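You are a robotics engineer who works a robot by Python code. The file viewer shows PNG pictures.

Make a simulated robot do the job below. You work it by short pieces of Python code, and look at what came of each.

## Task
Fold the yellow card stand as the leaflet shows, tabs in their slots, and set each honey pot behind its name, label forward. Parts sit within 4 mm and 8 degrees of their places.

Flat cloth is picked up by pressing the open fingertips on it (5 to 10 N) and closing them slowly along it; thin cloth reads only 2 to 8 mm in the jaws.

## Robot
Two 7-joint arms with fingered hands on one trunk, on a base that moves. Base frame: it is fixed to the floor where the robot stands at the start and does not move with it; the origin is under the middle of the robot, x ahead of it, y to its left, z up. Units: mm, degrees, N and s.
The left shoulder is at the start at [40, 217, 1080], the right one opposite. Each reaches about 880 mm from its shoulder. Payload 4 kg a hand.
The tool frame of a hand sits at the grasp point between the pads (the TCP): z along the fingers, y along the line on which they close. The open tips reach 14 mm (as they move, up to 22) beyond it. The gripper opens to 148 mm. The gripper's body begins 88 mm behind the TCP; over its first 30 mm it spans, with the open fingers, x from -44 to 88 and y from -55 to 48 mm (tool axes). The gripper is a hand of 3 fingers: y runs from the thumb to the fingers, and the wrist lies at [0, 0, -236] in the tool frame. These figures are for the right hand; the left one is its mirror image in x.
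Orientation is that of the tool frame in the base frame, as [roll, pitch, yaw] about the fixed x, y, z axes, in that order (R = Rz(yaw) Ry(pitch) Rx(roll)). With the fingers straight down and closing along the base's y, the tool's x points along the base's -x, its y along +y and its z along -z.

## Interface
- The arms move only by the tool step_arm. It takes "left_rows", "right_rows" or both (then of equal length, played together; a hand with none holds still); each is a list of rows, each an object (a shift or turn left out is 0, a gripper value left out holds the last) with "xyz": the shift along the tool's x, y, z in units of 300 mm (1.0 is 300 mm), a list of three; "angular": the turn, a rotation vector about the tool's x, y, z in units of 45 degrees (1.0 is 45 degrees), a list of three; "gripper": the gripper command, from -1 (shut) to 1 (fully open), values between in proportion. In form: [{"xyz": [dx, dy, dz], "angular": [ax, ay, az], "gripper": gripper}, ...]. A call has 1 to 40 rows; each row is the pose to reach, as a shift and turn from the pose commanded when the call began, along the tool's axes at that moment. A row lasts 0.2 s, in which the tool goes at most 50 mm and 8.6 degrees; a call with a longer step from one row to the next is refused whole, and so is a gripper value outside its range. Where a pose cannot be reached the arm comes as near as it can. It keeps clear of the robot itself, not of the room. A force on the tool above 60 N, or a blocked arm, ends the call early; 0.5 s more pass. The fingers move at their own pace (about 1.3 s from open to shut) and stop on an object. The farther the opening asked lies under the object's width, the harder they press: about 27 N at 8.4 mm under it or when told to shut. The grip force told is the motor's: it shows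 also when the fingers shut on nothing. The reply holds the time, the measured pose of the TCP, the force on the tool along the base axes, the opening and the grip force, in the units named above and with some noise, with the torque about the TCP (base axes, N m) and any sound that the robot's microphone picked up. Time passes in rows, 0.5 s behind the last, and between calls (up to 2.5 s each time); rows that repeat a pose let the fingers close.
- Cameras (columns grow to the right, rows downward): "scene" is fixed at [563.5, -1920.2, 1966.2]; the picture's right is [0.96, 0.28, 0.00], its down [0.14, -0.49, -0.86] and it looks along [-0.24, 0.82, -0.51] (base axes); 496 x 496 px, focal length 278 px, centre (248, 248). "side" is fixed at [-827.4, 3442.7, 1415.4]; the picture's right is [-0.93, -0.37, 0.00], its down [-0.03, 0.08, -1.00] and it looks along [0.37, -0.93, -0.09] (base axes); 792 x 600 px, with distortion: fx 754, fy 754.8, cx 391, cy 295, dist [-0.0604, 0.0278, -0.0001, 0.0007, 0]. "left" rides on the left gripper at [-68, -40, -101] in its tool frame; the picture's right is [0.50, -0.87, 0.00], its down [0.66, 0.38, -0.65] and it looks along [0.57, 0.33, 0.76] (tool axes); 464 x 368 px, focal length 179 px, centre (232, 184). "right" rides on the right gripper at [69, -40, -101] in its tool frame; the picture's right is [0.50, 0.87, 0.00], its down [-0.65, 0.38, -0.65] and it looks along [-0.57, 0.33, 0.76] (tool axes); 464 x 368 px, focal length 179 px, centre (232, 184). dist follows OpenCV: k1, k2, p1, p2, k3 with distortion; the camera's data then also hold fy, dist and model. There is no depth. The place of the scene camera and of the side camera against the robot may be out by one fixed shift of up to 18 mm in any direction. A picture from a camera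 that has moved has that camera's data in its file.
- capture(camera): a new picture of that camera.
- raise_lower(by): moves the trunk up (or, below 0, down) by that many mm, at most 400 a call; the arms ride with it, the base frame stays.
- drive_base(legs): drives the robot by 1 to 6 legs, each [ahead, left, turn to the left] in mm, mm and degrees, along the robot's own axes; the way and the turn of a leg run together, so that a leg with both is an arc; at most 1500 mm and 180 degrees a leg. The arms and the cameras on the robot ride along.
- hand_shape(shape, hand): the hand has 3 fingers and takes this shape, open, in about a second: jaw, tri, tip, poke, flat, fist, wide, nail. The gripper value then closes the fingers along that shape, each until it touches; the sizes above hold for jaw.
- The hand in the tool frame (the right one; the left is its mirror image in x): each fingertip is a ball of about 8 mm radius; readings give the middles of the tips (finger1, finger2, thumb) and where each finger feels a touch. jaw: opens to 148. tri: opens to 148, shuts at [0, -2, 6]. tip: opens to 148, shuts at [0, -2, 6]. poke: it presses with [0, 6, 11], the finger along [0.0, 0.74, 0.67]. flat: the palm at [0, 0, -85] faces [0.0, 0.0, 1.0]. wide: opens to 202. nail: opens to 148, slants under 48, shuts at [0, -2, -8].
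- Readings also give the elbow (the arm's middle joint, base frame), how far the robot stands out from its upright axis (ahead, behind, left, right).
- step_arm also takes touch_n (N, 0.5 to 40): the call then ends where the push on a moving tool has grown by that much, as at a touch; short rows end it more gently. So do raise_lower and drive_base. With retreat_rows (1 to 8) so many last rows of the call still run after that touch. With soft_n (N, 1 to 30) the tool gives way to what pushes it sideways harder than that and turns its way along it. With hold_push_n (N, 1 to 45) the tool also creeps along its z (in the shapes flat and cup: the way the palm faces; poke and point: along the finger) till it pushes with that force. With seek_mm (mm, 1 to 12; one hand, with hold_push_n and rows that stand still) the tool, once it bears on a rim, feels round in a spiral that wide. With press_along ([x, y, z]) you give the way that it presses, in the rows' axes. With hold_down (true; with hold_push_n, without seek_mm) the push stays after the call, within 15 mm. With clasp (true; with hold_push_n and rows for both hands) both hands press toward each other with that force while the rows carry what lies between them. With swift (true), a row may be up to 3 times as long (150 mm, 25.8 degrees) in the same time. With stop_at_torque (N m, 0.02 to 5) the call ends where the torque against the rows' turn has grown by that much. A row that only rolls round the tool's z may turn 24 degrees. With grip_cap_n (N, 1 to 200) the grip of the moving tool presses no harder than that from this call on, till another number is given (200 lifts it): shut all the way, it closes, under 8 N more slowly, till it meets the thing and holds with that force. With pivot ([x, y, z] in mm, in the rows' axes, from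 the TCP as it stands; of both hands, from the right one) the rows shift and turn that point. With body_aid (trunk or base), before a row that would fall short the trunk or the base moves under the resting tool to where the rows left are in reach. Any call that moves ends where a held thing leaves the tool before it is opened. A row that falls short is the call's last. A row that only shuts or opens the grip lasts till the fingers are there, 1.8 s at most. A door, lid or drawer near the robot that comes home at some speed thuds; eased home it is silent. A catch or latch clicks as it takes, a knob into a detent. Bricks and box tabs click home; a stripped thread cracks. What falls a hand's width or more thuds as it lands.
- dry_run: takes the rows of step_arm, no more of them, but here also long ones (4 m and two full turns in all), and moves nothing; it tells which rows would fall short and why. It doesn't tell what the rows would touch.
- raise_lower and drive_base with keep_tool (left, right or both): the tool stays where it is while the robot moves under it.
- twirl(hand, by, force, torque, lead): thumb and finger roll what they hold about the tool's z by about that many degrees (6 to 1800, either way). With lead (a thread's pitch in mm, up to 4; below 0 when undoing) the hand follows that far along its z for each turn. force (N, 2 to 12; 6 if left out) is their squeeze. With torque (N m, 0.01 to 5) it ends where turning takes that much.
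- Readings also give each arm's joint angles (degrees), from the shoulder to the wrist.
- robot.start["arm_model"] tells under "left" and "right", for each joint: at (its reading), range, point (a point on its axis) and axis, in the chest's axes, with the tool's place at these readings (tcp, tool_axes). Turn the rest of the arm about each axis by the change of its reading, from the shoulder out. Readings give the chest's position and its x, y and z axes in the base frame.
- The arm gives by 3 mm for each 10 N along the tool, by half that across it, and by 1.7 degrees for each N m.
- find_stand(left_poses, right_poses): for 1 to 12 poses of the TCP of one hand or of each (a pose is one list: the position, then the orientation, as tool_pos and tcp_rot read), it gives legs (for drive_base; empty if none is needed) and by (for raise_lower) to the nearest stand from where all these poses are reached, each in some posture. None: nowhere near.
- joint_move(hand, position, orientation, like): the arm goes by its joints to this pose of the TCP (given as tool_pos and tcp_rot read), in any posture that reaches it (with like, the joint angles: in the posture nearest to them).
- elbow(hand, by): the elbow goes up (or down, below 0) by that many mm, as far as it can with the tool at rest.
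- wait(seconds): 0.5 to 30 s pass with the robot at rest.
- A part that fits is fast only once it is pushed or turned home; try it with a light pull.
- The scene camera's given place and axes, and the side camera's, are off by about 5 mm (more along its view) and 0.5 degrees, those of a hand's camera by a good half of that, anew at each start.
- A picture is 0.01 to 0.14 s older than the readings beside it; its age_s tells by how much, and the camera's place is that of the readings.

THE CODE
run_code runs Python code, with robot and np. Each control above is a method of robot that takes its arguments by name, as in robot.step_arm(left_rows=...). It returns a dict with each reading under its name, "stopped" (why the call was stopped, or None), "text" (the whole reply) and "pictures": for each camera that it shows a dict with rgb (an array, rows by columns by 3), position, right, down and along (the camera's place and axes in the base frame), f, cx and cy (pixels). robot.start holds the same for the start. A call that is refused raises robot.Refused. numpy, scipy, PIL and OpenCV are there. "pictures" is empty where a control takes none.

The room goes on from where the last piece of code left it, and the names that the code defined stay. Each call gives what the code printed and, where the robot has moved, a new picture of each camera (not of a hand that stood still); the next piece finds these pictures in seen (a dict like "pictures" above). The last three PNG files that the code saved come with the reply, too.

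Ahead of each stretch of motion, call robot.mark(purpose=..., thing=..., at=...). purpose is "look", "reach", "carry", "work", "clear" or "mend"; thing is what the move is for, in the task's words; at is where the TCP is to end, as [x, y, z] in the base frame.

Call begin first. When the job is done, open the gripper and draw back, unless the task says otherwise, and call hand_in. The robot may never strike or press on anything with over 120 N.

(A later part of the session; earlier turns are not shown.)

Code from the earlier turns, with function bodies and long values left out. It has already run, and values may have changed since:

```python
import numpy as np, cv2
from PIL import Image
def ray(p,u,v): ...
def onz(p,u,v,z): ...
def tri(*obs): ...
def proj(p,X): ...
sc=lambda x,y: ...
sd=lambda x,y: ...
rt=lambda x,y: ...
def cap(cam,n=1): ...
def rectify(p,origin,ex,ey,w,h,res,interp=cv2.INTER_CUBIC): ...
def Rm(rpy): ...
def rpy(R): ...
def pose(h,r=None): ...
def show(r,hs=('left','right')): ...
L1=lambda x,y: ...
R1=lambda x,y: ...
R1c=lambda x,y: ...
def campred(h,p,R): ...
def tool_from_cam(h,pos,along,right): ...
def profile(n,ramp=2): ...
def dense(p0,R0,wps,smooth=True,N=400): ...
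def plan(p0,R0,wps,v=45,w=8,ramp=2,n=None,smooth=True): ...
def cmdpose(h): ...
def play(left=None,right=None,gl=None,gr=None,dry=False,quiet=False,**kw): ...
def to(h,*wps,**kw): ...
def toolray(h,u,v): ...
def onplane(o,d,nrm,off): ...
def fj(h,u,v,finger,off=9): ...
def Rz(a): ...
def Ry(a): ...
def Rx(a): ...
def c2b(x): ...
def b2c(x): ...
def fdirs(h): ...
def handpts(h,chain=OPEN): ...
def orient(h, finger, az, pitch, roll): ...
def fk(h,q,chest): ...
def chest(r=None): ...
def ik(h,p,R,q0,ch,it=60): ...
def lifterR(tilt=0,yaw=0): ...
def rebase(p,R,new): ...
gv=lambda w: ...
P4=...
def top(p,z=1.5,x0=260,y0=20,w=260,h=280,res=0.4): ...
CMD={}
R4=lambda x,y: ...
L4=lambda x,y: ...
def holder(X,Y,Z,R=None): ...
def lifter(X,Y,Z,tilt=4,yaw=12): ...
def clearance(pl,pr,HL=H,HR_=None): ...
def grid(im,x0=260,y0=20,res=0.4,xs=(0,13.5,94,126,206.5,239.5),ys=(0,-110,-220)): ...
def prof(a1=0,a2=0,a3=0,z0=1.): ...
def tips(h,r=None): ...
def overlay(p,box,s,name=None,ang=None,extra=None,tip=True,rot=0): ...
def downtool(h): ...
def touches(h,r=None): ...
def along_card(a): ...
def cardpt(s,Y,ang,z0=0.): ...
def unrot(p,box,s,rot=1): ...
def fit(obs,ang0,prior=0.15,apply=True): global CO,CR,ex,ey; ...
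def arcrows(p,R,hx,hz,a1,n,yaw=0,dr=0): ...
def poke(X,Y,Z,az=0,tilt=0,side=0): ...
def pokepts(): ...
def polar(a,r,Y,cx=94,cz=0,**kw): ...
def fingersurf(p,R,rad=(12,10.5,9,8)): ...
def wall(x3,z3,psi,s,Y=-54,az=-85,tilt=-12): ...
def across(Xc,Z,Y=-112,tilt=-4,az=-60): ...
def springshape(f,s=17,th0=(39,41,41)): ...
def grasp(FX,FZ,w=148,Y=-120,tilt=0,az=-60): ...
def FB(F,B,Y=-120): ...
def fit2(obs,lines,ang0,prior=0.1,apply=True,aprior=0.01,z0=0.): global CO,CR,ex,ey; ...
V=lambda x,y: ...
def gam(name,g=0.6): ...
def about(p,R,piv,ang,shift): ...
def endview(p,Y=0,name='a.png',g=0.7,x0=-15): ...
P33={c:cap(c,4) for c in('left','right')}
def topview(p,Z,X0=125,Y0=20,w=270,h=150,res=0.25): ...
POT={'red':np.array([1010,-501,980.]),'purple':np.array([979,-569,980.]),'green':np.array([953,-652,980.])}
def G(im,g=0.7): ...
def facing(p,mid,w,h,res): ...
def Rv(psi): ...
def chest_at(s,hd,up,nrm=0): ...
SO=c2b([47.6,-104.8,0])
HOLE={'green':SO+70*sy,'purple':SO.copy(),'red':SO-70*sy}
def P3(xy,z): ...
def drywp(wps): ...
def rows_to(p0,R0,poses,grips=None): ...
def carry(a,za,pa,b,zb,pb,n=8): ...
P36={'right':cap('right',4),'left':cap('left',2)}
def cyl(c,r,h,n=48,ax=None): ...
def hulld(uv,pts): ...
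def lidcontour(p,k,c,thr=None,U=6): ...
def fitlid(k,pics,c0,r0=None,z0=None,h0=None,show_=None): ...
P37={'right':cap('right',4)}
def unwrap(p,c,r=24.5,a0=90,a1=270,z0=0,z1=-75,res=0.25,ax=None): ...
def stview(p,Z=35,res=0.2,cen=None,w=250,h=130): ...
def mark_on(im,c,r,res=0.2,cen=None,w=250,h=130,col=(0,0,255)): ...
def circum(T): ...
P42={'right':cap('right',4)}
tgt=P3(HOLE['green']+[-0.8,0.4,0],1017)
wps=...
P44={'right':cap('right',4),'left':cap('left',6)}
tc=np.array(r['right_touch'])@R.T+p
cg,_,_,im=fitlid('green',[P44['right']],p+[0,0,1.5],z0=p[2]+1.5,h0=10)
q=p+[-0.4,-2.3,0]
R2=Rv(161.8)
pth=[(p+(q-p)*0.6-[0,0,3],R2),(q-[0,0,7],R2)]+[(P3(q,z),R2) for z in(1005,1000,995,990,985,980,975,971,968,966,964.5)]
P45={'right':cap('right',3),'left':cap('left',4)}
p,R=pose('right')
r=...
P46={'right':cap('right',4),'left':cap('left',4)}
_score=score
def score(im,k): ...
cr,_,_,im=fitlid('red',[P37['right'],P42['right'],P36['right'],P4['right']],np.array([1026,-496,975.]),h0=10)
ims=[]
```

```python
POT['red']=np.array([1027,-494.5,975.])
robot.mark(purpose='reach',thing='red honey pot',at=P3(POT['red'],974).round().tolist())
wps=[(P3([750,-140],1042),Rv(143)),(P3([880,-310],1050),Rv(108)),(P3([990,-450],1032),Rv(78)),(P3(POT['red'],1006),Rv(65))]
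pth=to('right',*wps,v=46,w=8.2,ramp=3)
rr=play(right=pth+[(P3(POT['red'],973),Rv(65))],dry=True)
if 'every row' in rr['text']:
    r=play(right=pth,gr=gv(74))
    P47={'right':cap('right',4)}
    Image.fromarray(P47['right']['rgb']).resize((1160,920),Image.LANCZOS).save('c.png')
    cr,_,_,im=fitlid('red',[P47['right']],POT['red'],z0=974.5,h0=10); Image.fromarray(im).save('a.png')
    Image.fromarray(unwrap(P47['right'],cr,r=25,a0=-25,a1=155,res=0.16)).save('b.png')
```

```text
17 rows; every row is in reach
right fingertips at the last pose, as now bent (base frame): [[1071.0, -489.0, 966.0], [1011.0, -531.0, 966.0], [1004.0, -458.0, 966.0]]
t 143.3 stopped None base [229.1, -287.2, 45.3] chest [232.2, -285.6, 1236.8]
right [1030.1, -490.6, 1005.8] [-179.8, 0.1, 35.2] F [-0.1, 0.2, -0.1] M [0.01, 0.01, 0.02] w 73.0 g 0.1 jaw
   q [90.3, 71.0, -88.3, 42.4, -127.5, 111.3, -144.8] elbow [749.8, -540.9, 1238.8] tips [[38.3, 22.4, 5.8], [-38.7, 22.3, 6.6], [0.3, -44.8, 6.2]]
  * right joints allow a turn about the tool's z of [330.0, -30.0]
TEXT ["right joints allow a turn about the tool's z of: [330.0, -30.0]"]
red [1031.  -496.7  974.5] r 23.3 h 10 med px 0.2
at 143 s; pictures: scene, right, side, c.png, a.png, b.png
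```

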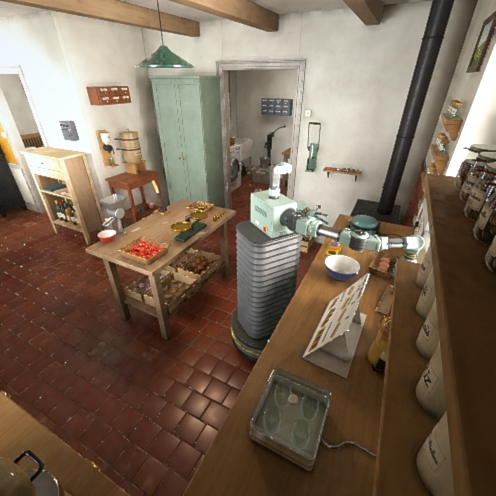

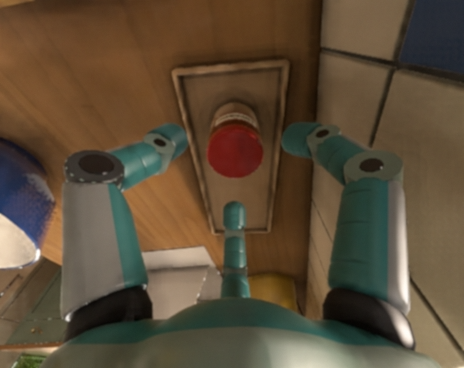

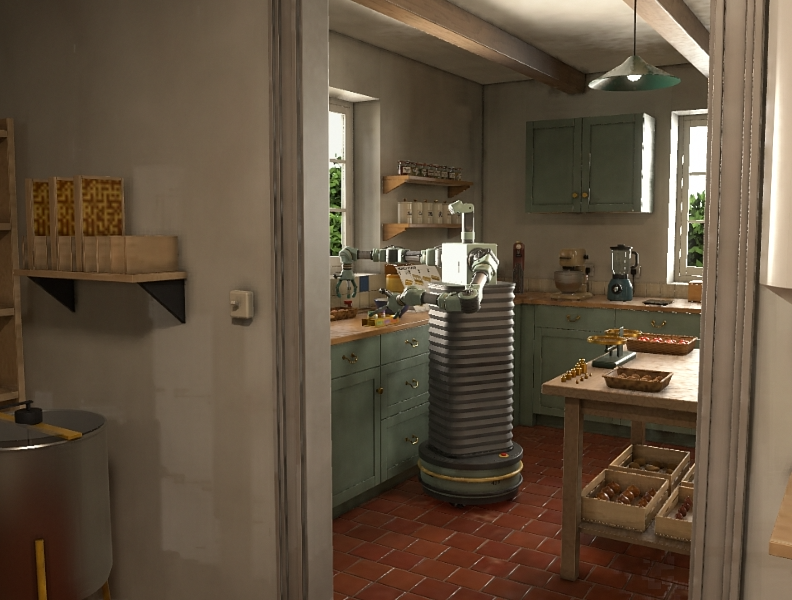

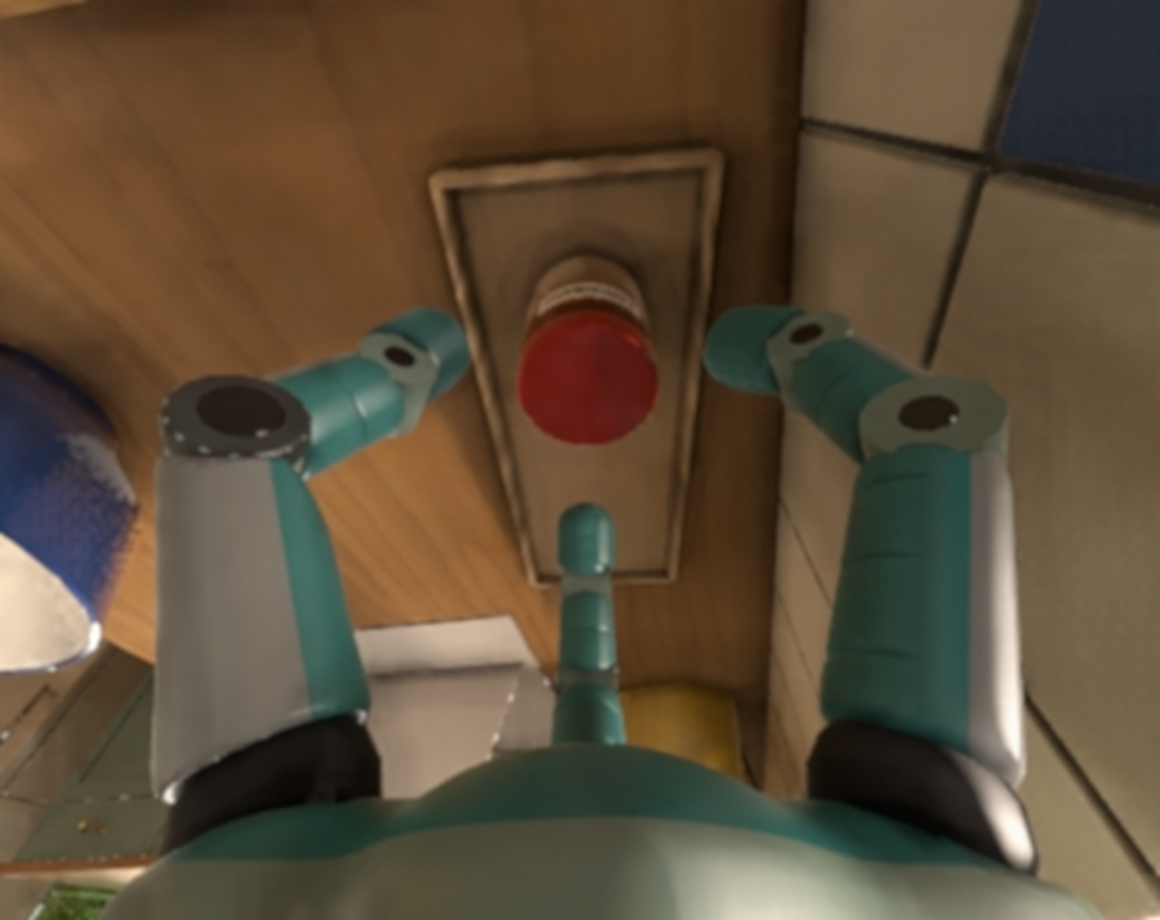

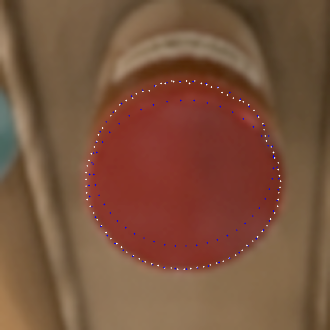

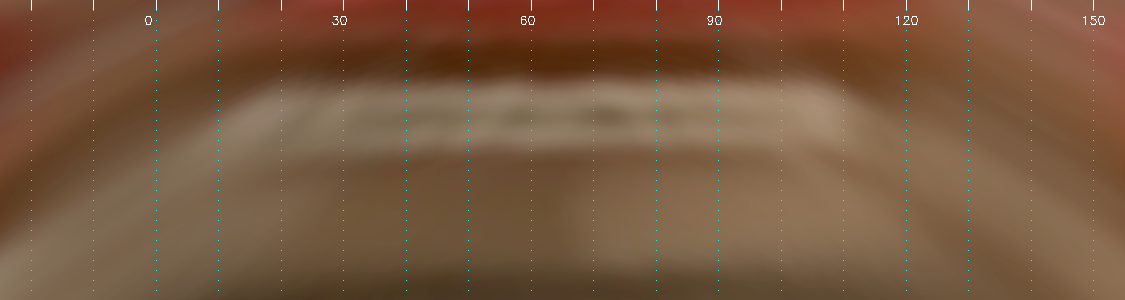

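```python
p,R=cmdpose('right'); print(p)
q=p+[-0.6,-6.4,-32.5]
pth=[(p+(q-p)*np.array([min(1,t*1.8),min(1,t*1.8),t]),R) for t in(0.12,0.33,0.56,0.78,0.93,1)]
r=play(right=pth,touch_n=6)
if r['stopped'] is None:
    r=play(right=[(q,R)]*2,gr=-1,grip_cap_n=14)
P48={'right':cap('right',5)}
Image.fromarray(P48['right']['rgb']).resize((1160,920),Image.LANCZOS).save('c.png')
p,R=pose('right'); tc=np.array(r['right_touch'])@R.T+p; print(tc,circum(tc))
cr,_,_,im=fitlid('red',[P48['right']],P3(p,975),z0=974.5,h0=10); Image.fromarray(im).save('a.png')
Image.fromarray(unwrap(P48['right'],cr,r=25,a0=-25,a1=155,res=0.16)).save('b.png')
```

```text
[1027.  -494.5 1006. ]
t 145.4 stopped None base [229.1, -287.2, 45.3] chest [232.2, -285.6, 1236.8]
right [1029.9, -498.1, 972.9] [-179.8, 0.1, 35.2] F [-0.1, -0.3, 0.4] M [-0.01, -0.03, -0.01] w 73.0 g 0.0 jaw
   q [84.2, 71.4, -86.5, 42.0, -123.0, 105.5, -142.8] elbow [752.2, -548.1, 1226.3] tips [[38.3, 22.4, 5.8], [-38.7, 22.3, 6.6], [0.3, -44.8, 6.2]]
  * right joints allow a turn about the tool's z of [330.0, -30.0]
TEXT ["right joints allow a turn about the tool's z of: [330.0, -30.0]"]
t 147.1 stopped None base [229.1, -287.2, 45.3] chest [232.4, -285.6, 1236.8]
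right [1030.0, -498.3, 972.6] [-179.8, 0.1, 35.2] F [-0.4, 0.3, 0.4] M [0.03, 0.04, 0.0] w 45.5 g 13.8 jaw
   q [84.1, 71.5, -86.5, 42.0, -122.9, 105.4, -142.8] elbow [752.2, -548.1, 1226.3] tips [[25.8, 14.8, 4.9], [-24.5, 15.3, 6.2], [0.2, -30.4, 5.9]]
  * left_mean force [0.0, -0.03, 0.09]
  * right_mean force [-0.03, -0.11, -0.02]
  * right_touch [[20.2, 12.1, 5.4], [-20.2, 11.4, 5.8], [0.4, -25.0, 7.0]]
  * right joints allow a turn about the tool's z of [330.0, -30.0]
TEXT ['left_mean force: [0.0, -0.03, 0.09]', 'right_mean force: [-0.03, -0.11, -0.02]', 'right_touch: [[20.2, 12.1, 5.4], [-20.2, 11.4, 5.8], [0.4, -25.0, 7.0]]', "right joints allow a turn about the tool's z of: [330.0, -30.0]"]
[[1053.5 -496.5  967.1]
 [1020.  -519.2  966.8]
 [1015.9 -477.6  965.7]] (array([1029.5, -497.3]), np.float64(23.930936607201794))
red [1033.  -496.1  974.5] r 23.1 h 10 med px 0.42
at 147 s; pictures: scene, right, side, c.png, a.png, b.png
```

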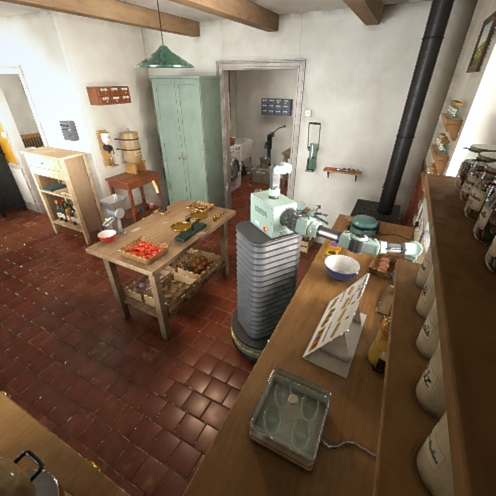

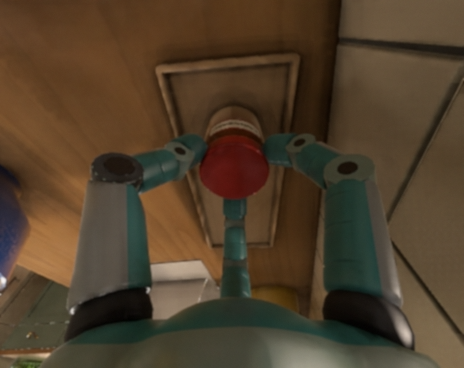

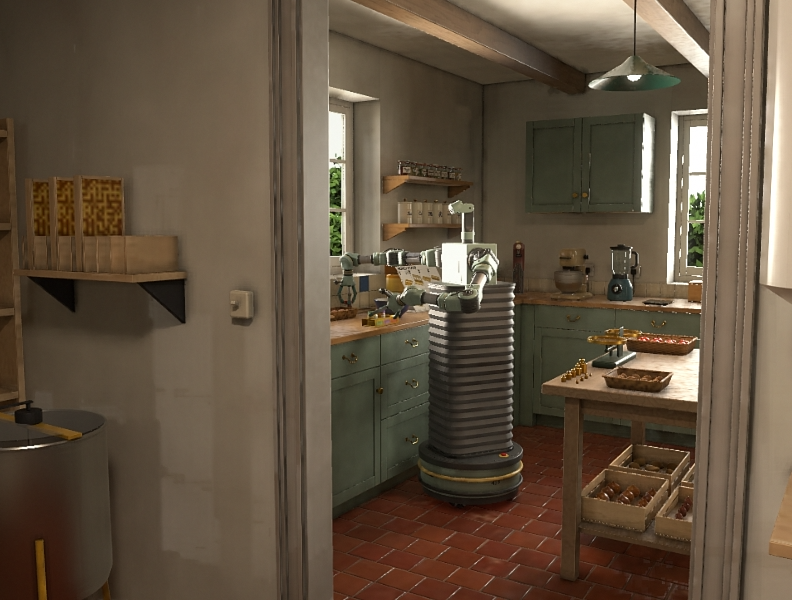

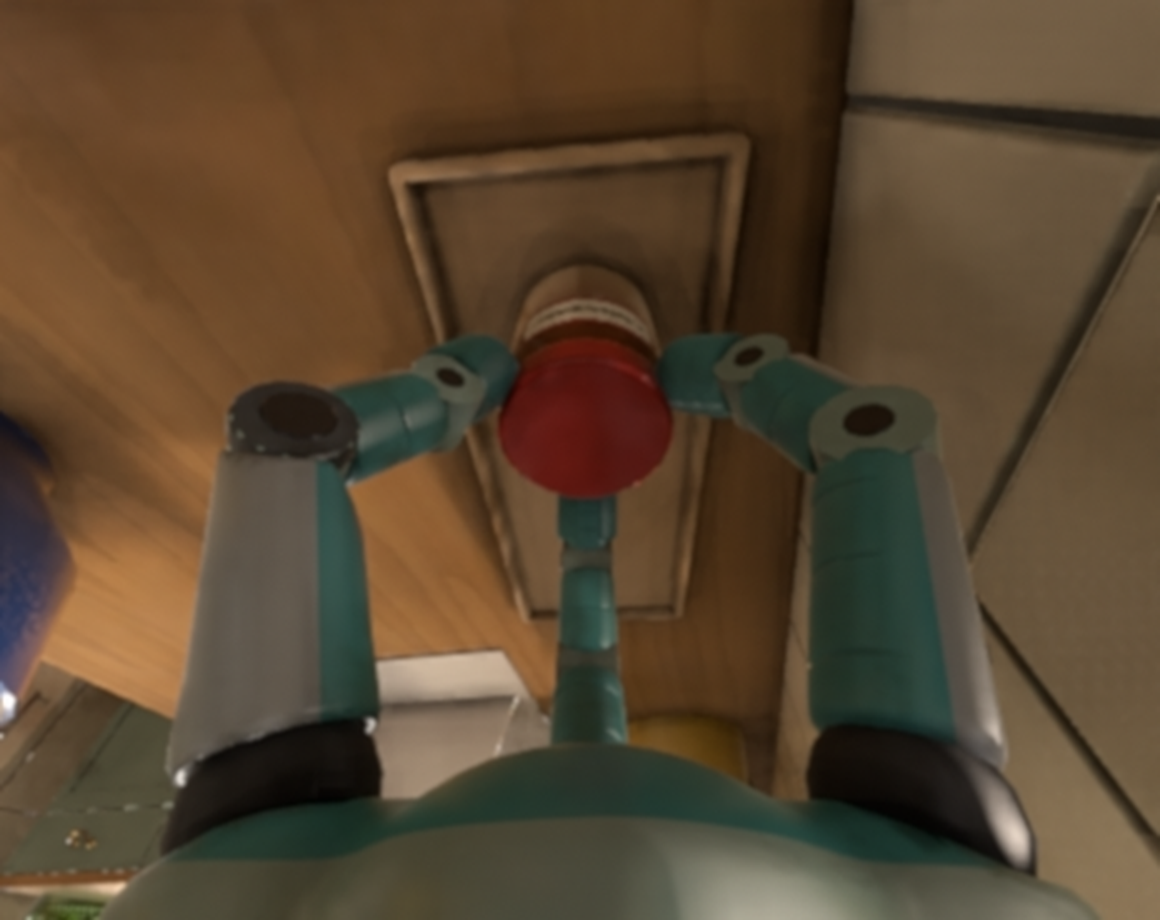

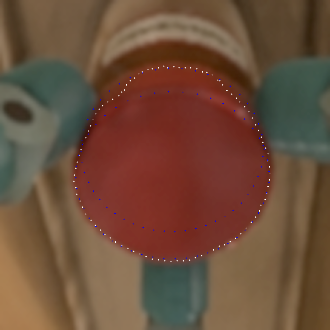

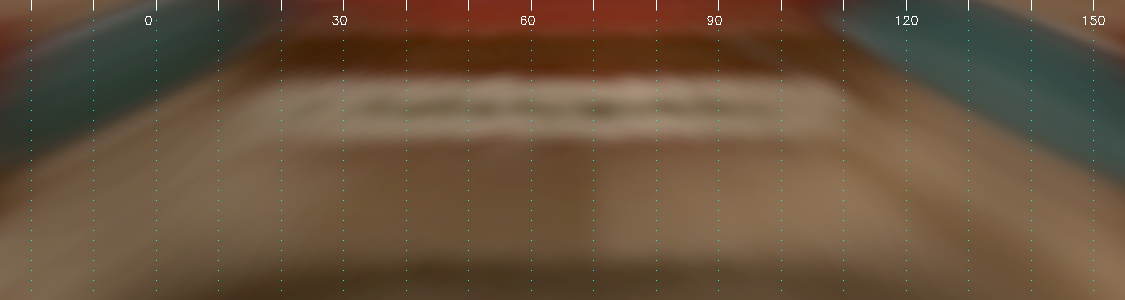

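```python
p,R=pose('right'); CMD['right']=(p,R)
robot.mark(purpose='carry',thing='red honey pot',at=P3(HOLE['red'],969).round().tolist())
tgt=P3(HOLE['red']+[-0.3,-0.3,0],1017)
wps=[(p+[-1,0,30],Rv(67)),(p+[-14,10,70],Rv(76)),(P3([925,-375],1068),Rv(105)),(P3([805,-255],1068),Rv(135)),(P3([705,-208],1048),Rv(160)),(tgt,Rv(172.4))]
pth=to('right',*wps,v=42,w=8.0,ramp=4)
rr=play(right=pth+[(P3(tgt,966),Rv(176))],dry=True)
if 'every row' in rr['text']:
    r=play(right=pth)
    P49={'right':cap('right',4),'left':cap('left',6)}
    Image.fromarray(P49['right']['rgb']).resize((1160,920),Image.LANCZOS).save('c.png')
    Image.fromarray(G(facing(P49['left'],P3(HOLE['red'],965),220,170,0.2))).save('b.png')
    p,R=pose('right'); tc=np.array(r['right_touch'])@R.T+p; print(tc,circum(tc),HOLE['red'])
    cr,_,_,im=fitlid('red',[P49['right']],p+[0,0,1],z0=p[2]+1,h0=10)
    im=stview(P49['right']).copy()
    for k in HOLE: mark_on(im,HOLE[k],26.7)
    Image.fromarray(np.vstack([im[:,125:1250],unwrap(P49['right'],cr,r=25,a0=80,a1=260,res=0.16)[:,:1125]])).save('a.png')
```

```text
20 rows; every row is in reach
right fingertips at the last pose, as now bent (base frame): [[643.0, -170.0, 960.0], [685.0, -199.0, 959.0], [638.0, -223.0, 959.0]]
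t 152.2 stopped None base [229.1, -287.2, 45.3] chest [231.5, -285.1, 1235.6]
right [656.9, -197.4, 1015.3] [-179.9, 0.0, 142.3] F [0.0, 0.3, -1.5] M [0.03, 0.0, 0.01] w 44.5 g 14.0 jaw
   q [90.0, 56.2, -86.4, 132.7, -124.8, 113.1, -147.6] elbow [773.1, -449.9, 1239.4] tips [[25.8, 14.8, 4.9], [-24.9, 13.9, 6.2], [0.2, -30.4, 5.9]]
  * right_touch [[22.2, 12.5, 6.0], [-21.3, 11.8, 6.4], [-0.1, -26.2, 5.8]]
  * right joints allow a turn about the tool's z of [350.0, -30.0]
TEXT ['right_touch: [[22.2, 12.5, 6.0], [-21.3, 11.8, 6.4], [-0.1, -26.2, 5.8]]', "right joints allow a turn about the tool's z of: [350.0, -30.0]"]
[[ 647.  -173.9 1009.3]
 [ 681.  -201.1 1008.9]
 [ 641.  -218.2 1009.5]] (array([ 655.8, -197.7]), np.float64(25.34847625154898)) [ 657.8 -196.1  901. ]
red [ 654.4 -195.  1016.3] r 24.2 h 10 med px 0.32
at 152 s; pictures: scene, right, side, c.png, b.png, a.png
```

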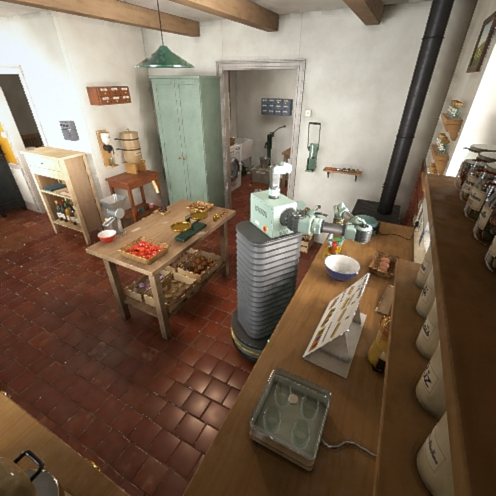

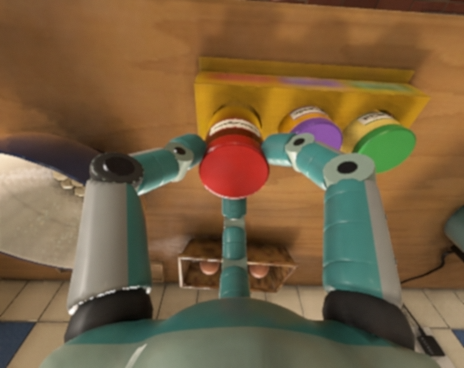

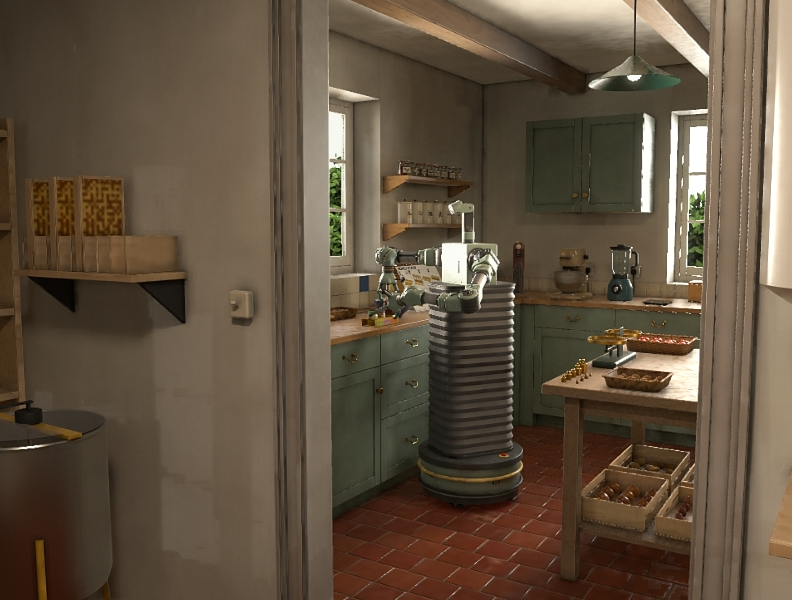

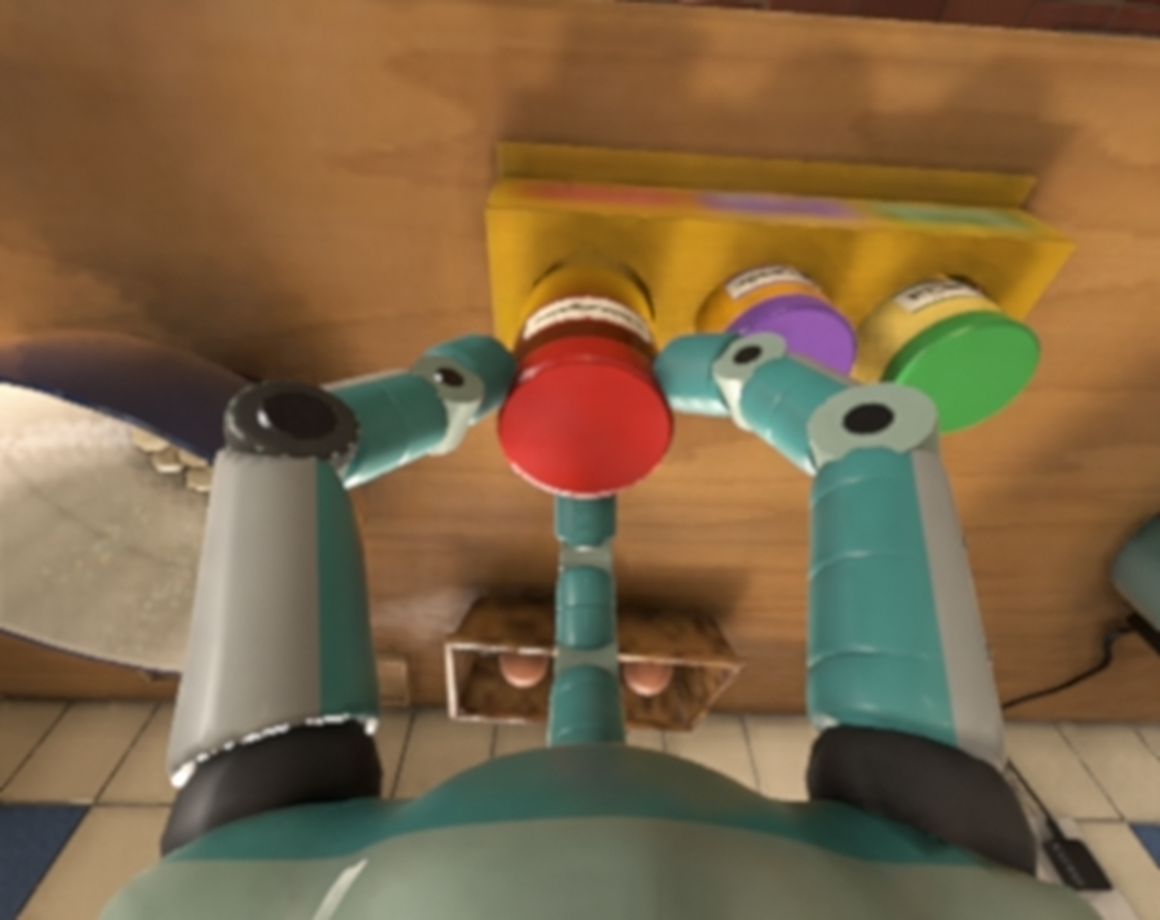

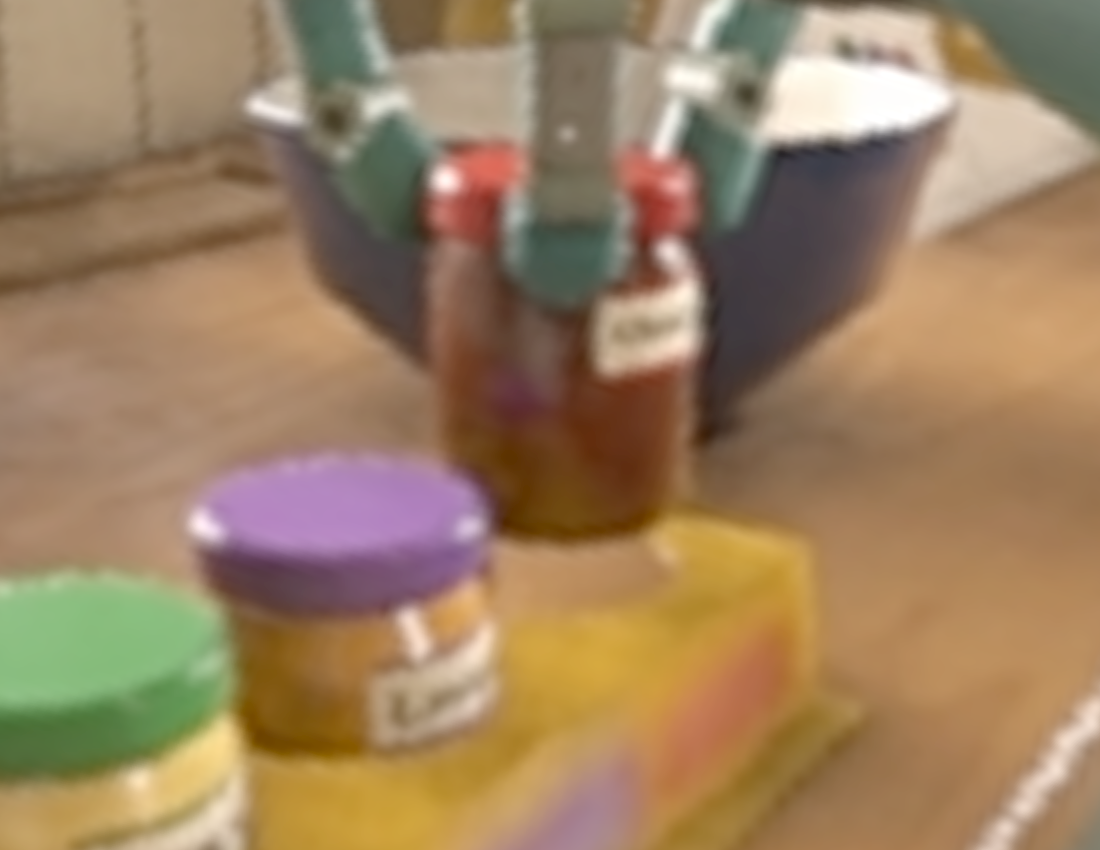

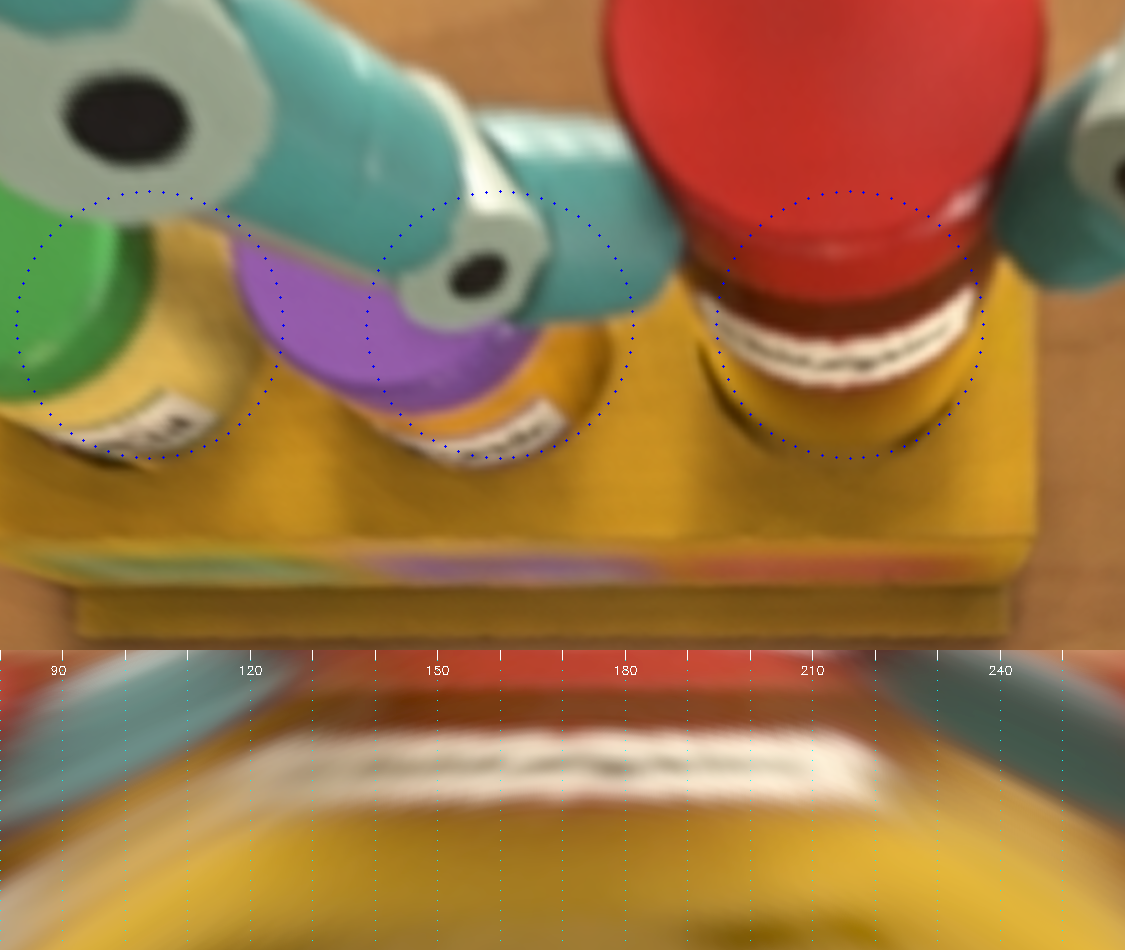

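```python
p,R=cmdpose('right'); q=p+[1.9,1.5,0]; R2=Rv(172.2)
pth=[(p+(q-p)*0.6-[0,0,2],R2),(q-[0,0,5],R2)]+[(P3(q,z),R2) for z in(1008,1003,998,993,988,983,978,974,971.5,970,968.5,967)]
r=play(right=pth,touch_n=3.5)
P50={'right':cap('right',3),'left':cap('left',4)}
Image.fromarray(P50['right']['rgb']).resize((1160,920),Image.LANCZOS).save('c.png')
Image.fromarray(G(facing(P50['left'],P3(HOLE['purple'],945),220,150,0.2))).save('b.png')
```

```text
t 155.8 stopped stopped in row 14 (right hand): the force on the tool changed by as much as was asked; the commanded pose now lies on the row's line, as far along as the tool got base [229.1, -287.2, 45.3] chest [231.5, -285.1, 1235.5]
right [656.5, -196.7, 969.0] [-179.8, 0.1, 142.2] F [0.4, 0.3, -0.1] M [-0.01, -0.03, -0.02] w 45.0 g 13.4 jaw
   q [84.2, 56.0, -89.4, 131.9, -129.9, 108.1, -145.6] elbow [773.5, -451.1, 1212.5] tips [[25.8, 14.8, 4.9], [-24.7, 13.7, 4.9], [0.2, -30.4, 5.9]]
  * right_touch [[22.7, 12.1, 4.5], [-20.9, 11.1, 6.1], [-0.1, -25.7, 6.5]]
  * right joints allow a turn about the tool's z of [350.0, -30.0]
  * stopped in row 14 (right hand) the force on the tool changed by as much as was asked; the commanded pose now lies on the row's line, as far along as the tool got
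TEXT ['right_touch: [[22.7, 12.1, 4.5], [-20.9, 11.1, 6.1], [-0.1, -25.7, 6.5]]', "right joints allow a turn about the tool's z of: [350.0, -30.0]"]
at 156 s; pictures: scene, right, side, c.png, b.png
```

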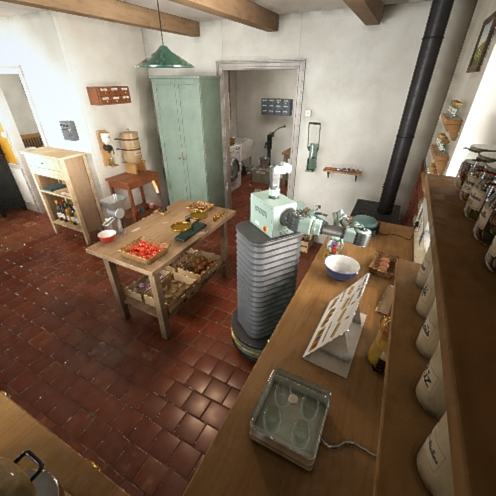

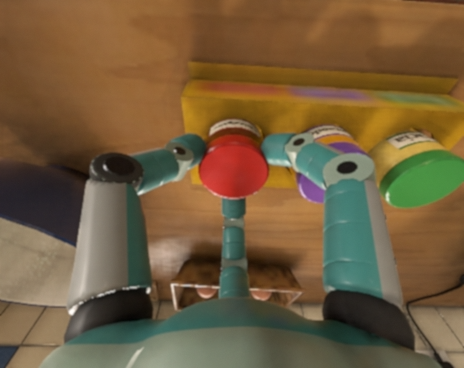

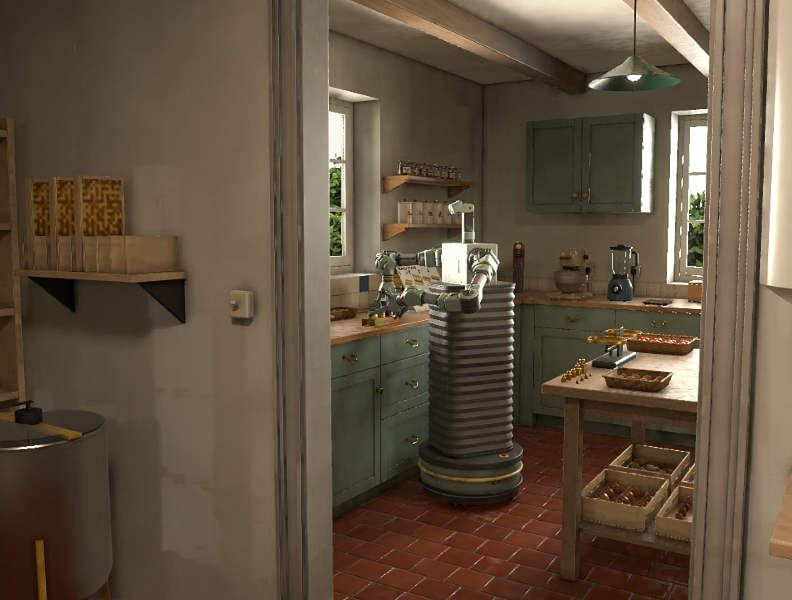

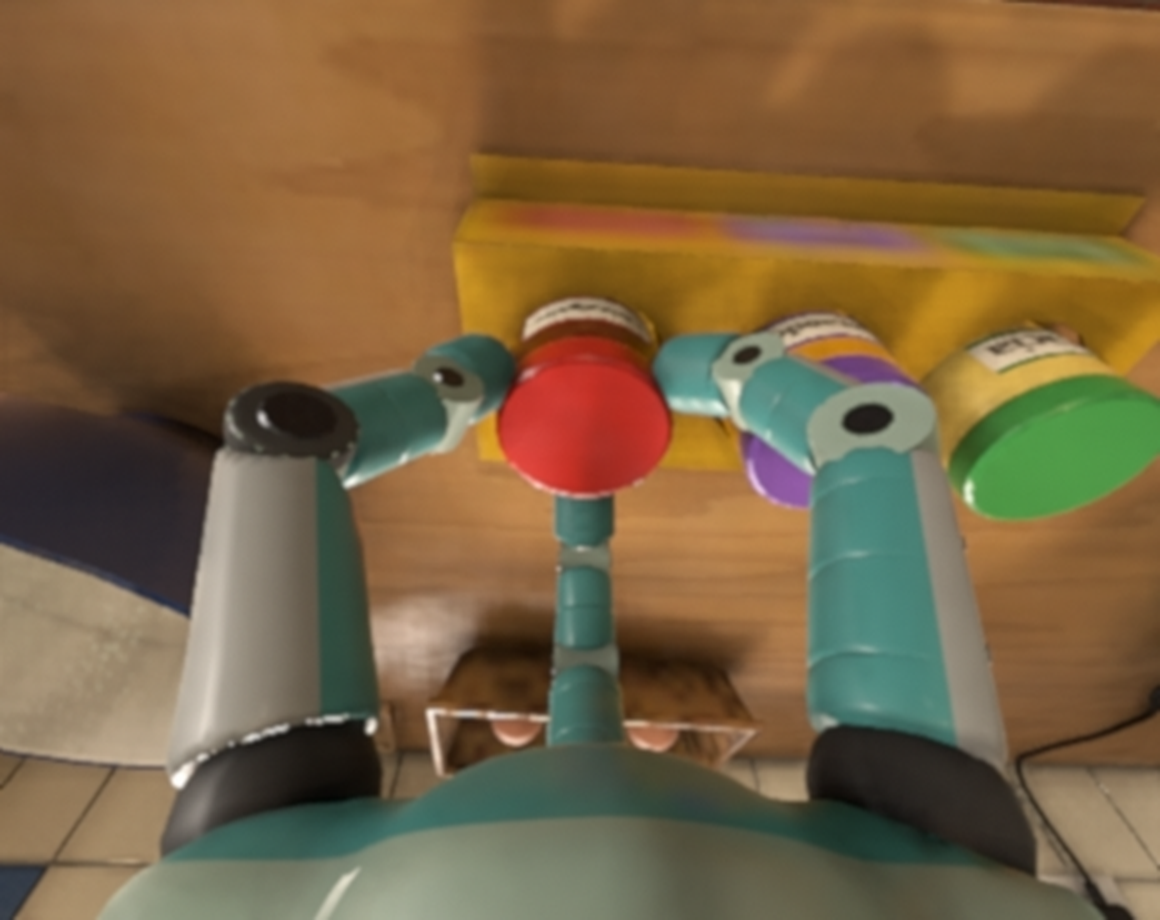

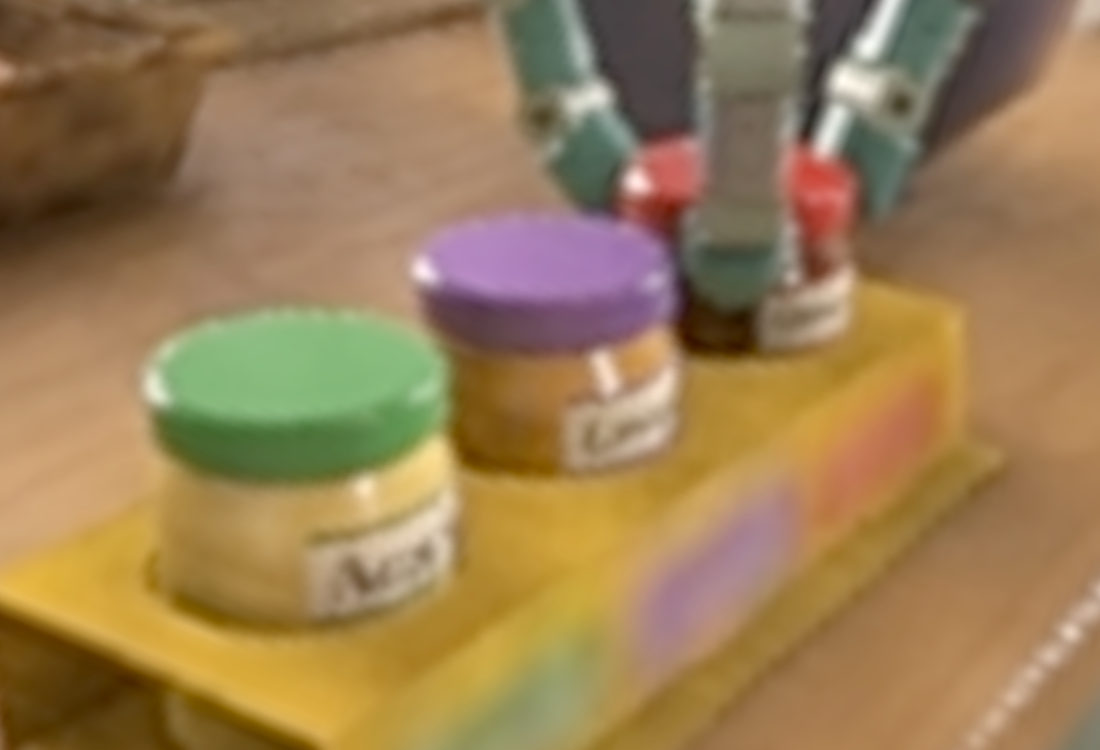

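```python
p,R=pose('right'); CMD['right']=(p,R)
end=(np.array([545,-135,1035.]),Rv(169))
robot.mark(purpose='clear',thing='red honey pot',at=end[0].tolist())
up=[(p,R),(p,R),(p+[0,0,1],R),(p+[0,0,8],R),(p+[0,0,24],R)]
back=plan(p+[0,0,24],R,[(p+[-6,2,52],R),(np.array([600,-168,1037.]),Rv(170.5)),end],v=32,ramp=1)
g=[gv(68)]*5+list(np.linspace(gv(70),1,len(back)))
rr=play(right=up+back,dry=True)
if 'every row' in rr['text']:
    r=play(right=up+back,gr=g)
    P51={'right':cap('right',8),'left':cap('left',6),'scene':cap('scene',6)}
    Image.fromarray(P51['right']['rgb']).resize((1160,920),Image.LANCZOS).save('c.png')
    Image.fromarray(G(facing(P51['right'],P3(SO,935),280,130,0.22))).save('b.png')
    Image.fromarray(G(facing(P51['left'],P3(SO,940),240,160,0.2))).save('a.png')
```

```text
11 rows; every row is in reach
right fingertips at the last pose, as now bent (base frame): [[536.0, -106.0, 1030.0], [574.0, -140.0, 1030.0], [526.0, -158.0, 1028.0]]
t 159.6 stopped None base [229.1, -287.2, 45.3] chest [231.1, -284.6, 1235.6]
right [545.9, -132.4, 1035.0] [179.7, -0.1, 138.7] F [-1.1, -1.0, -0.8] M [-0.03, -0.03, 0.02] w 147.3 g 0.0 jaw
   q [90.4, 33.7, -82.0, 136.0, -123.9, 117.5, -120.4] elbow [760.0, -308.0, 1244.3] tips [[71.1, 40.9, 5.9], [-69.9, 40.7, 5.9], [-0.1, -82.7, 6.2]]
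  * right joints allow a turn about the tool's z of [320.0, -60.0]
TEXT ["right joints allow a turn about the tool's z of: [320.0, -60.0]"]
at 160 s; pictures: scene, right, side, c.png, b.png, a.png
```

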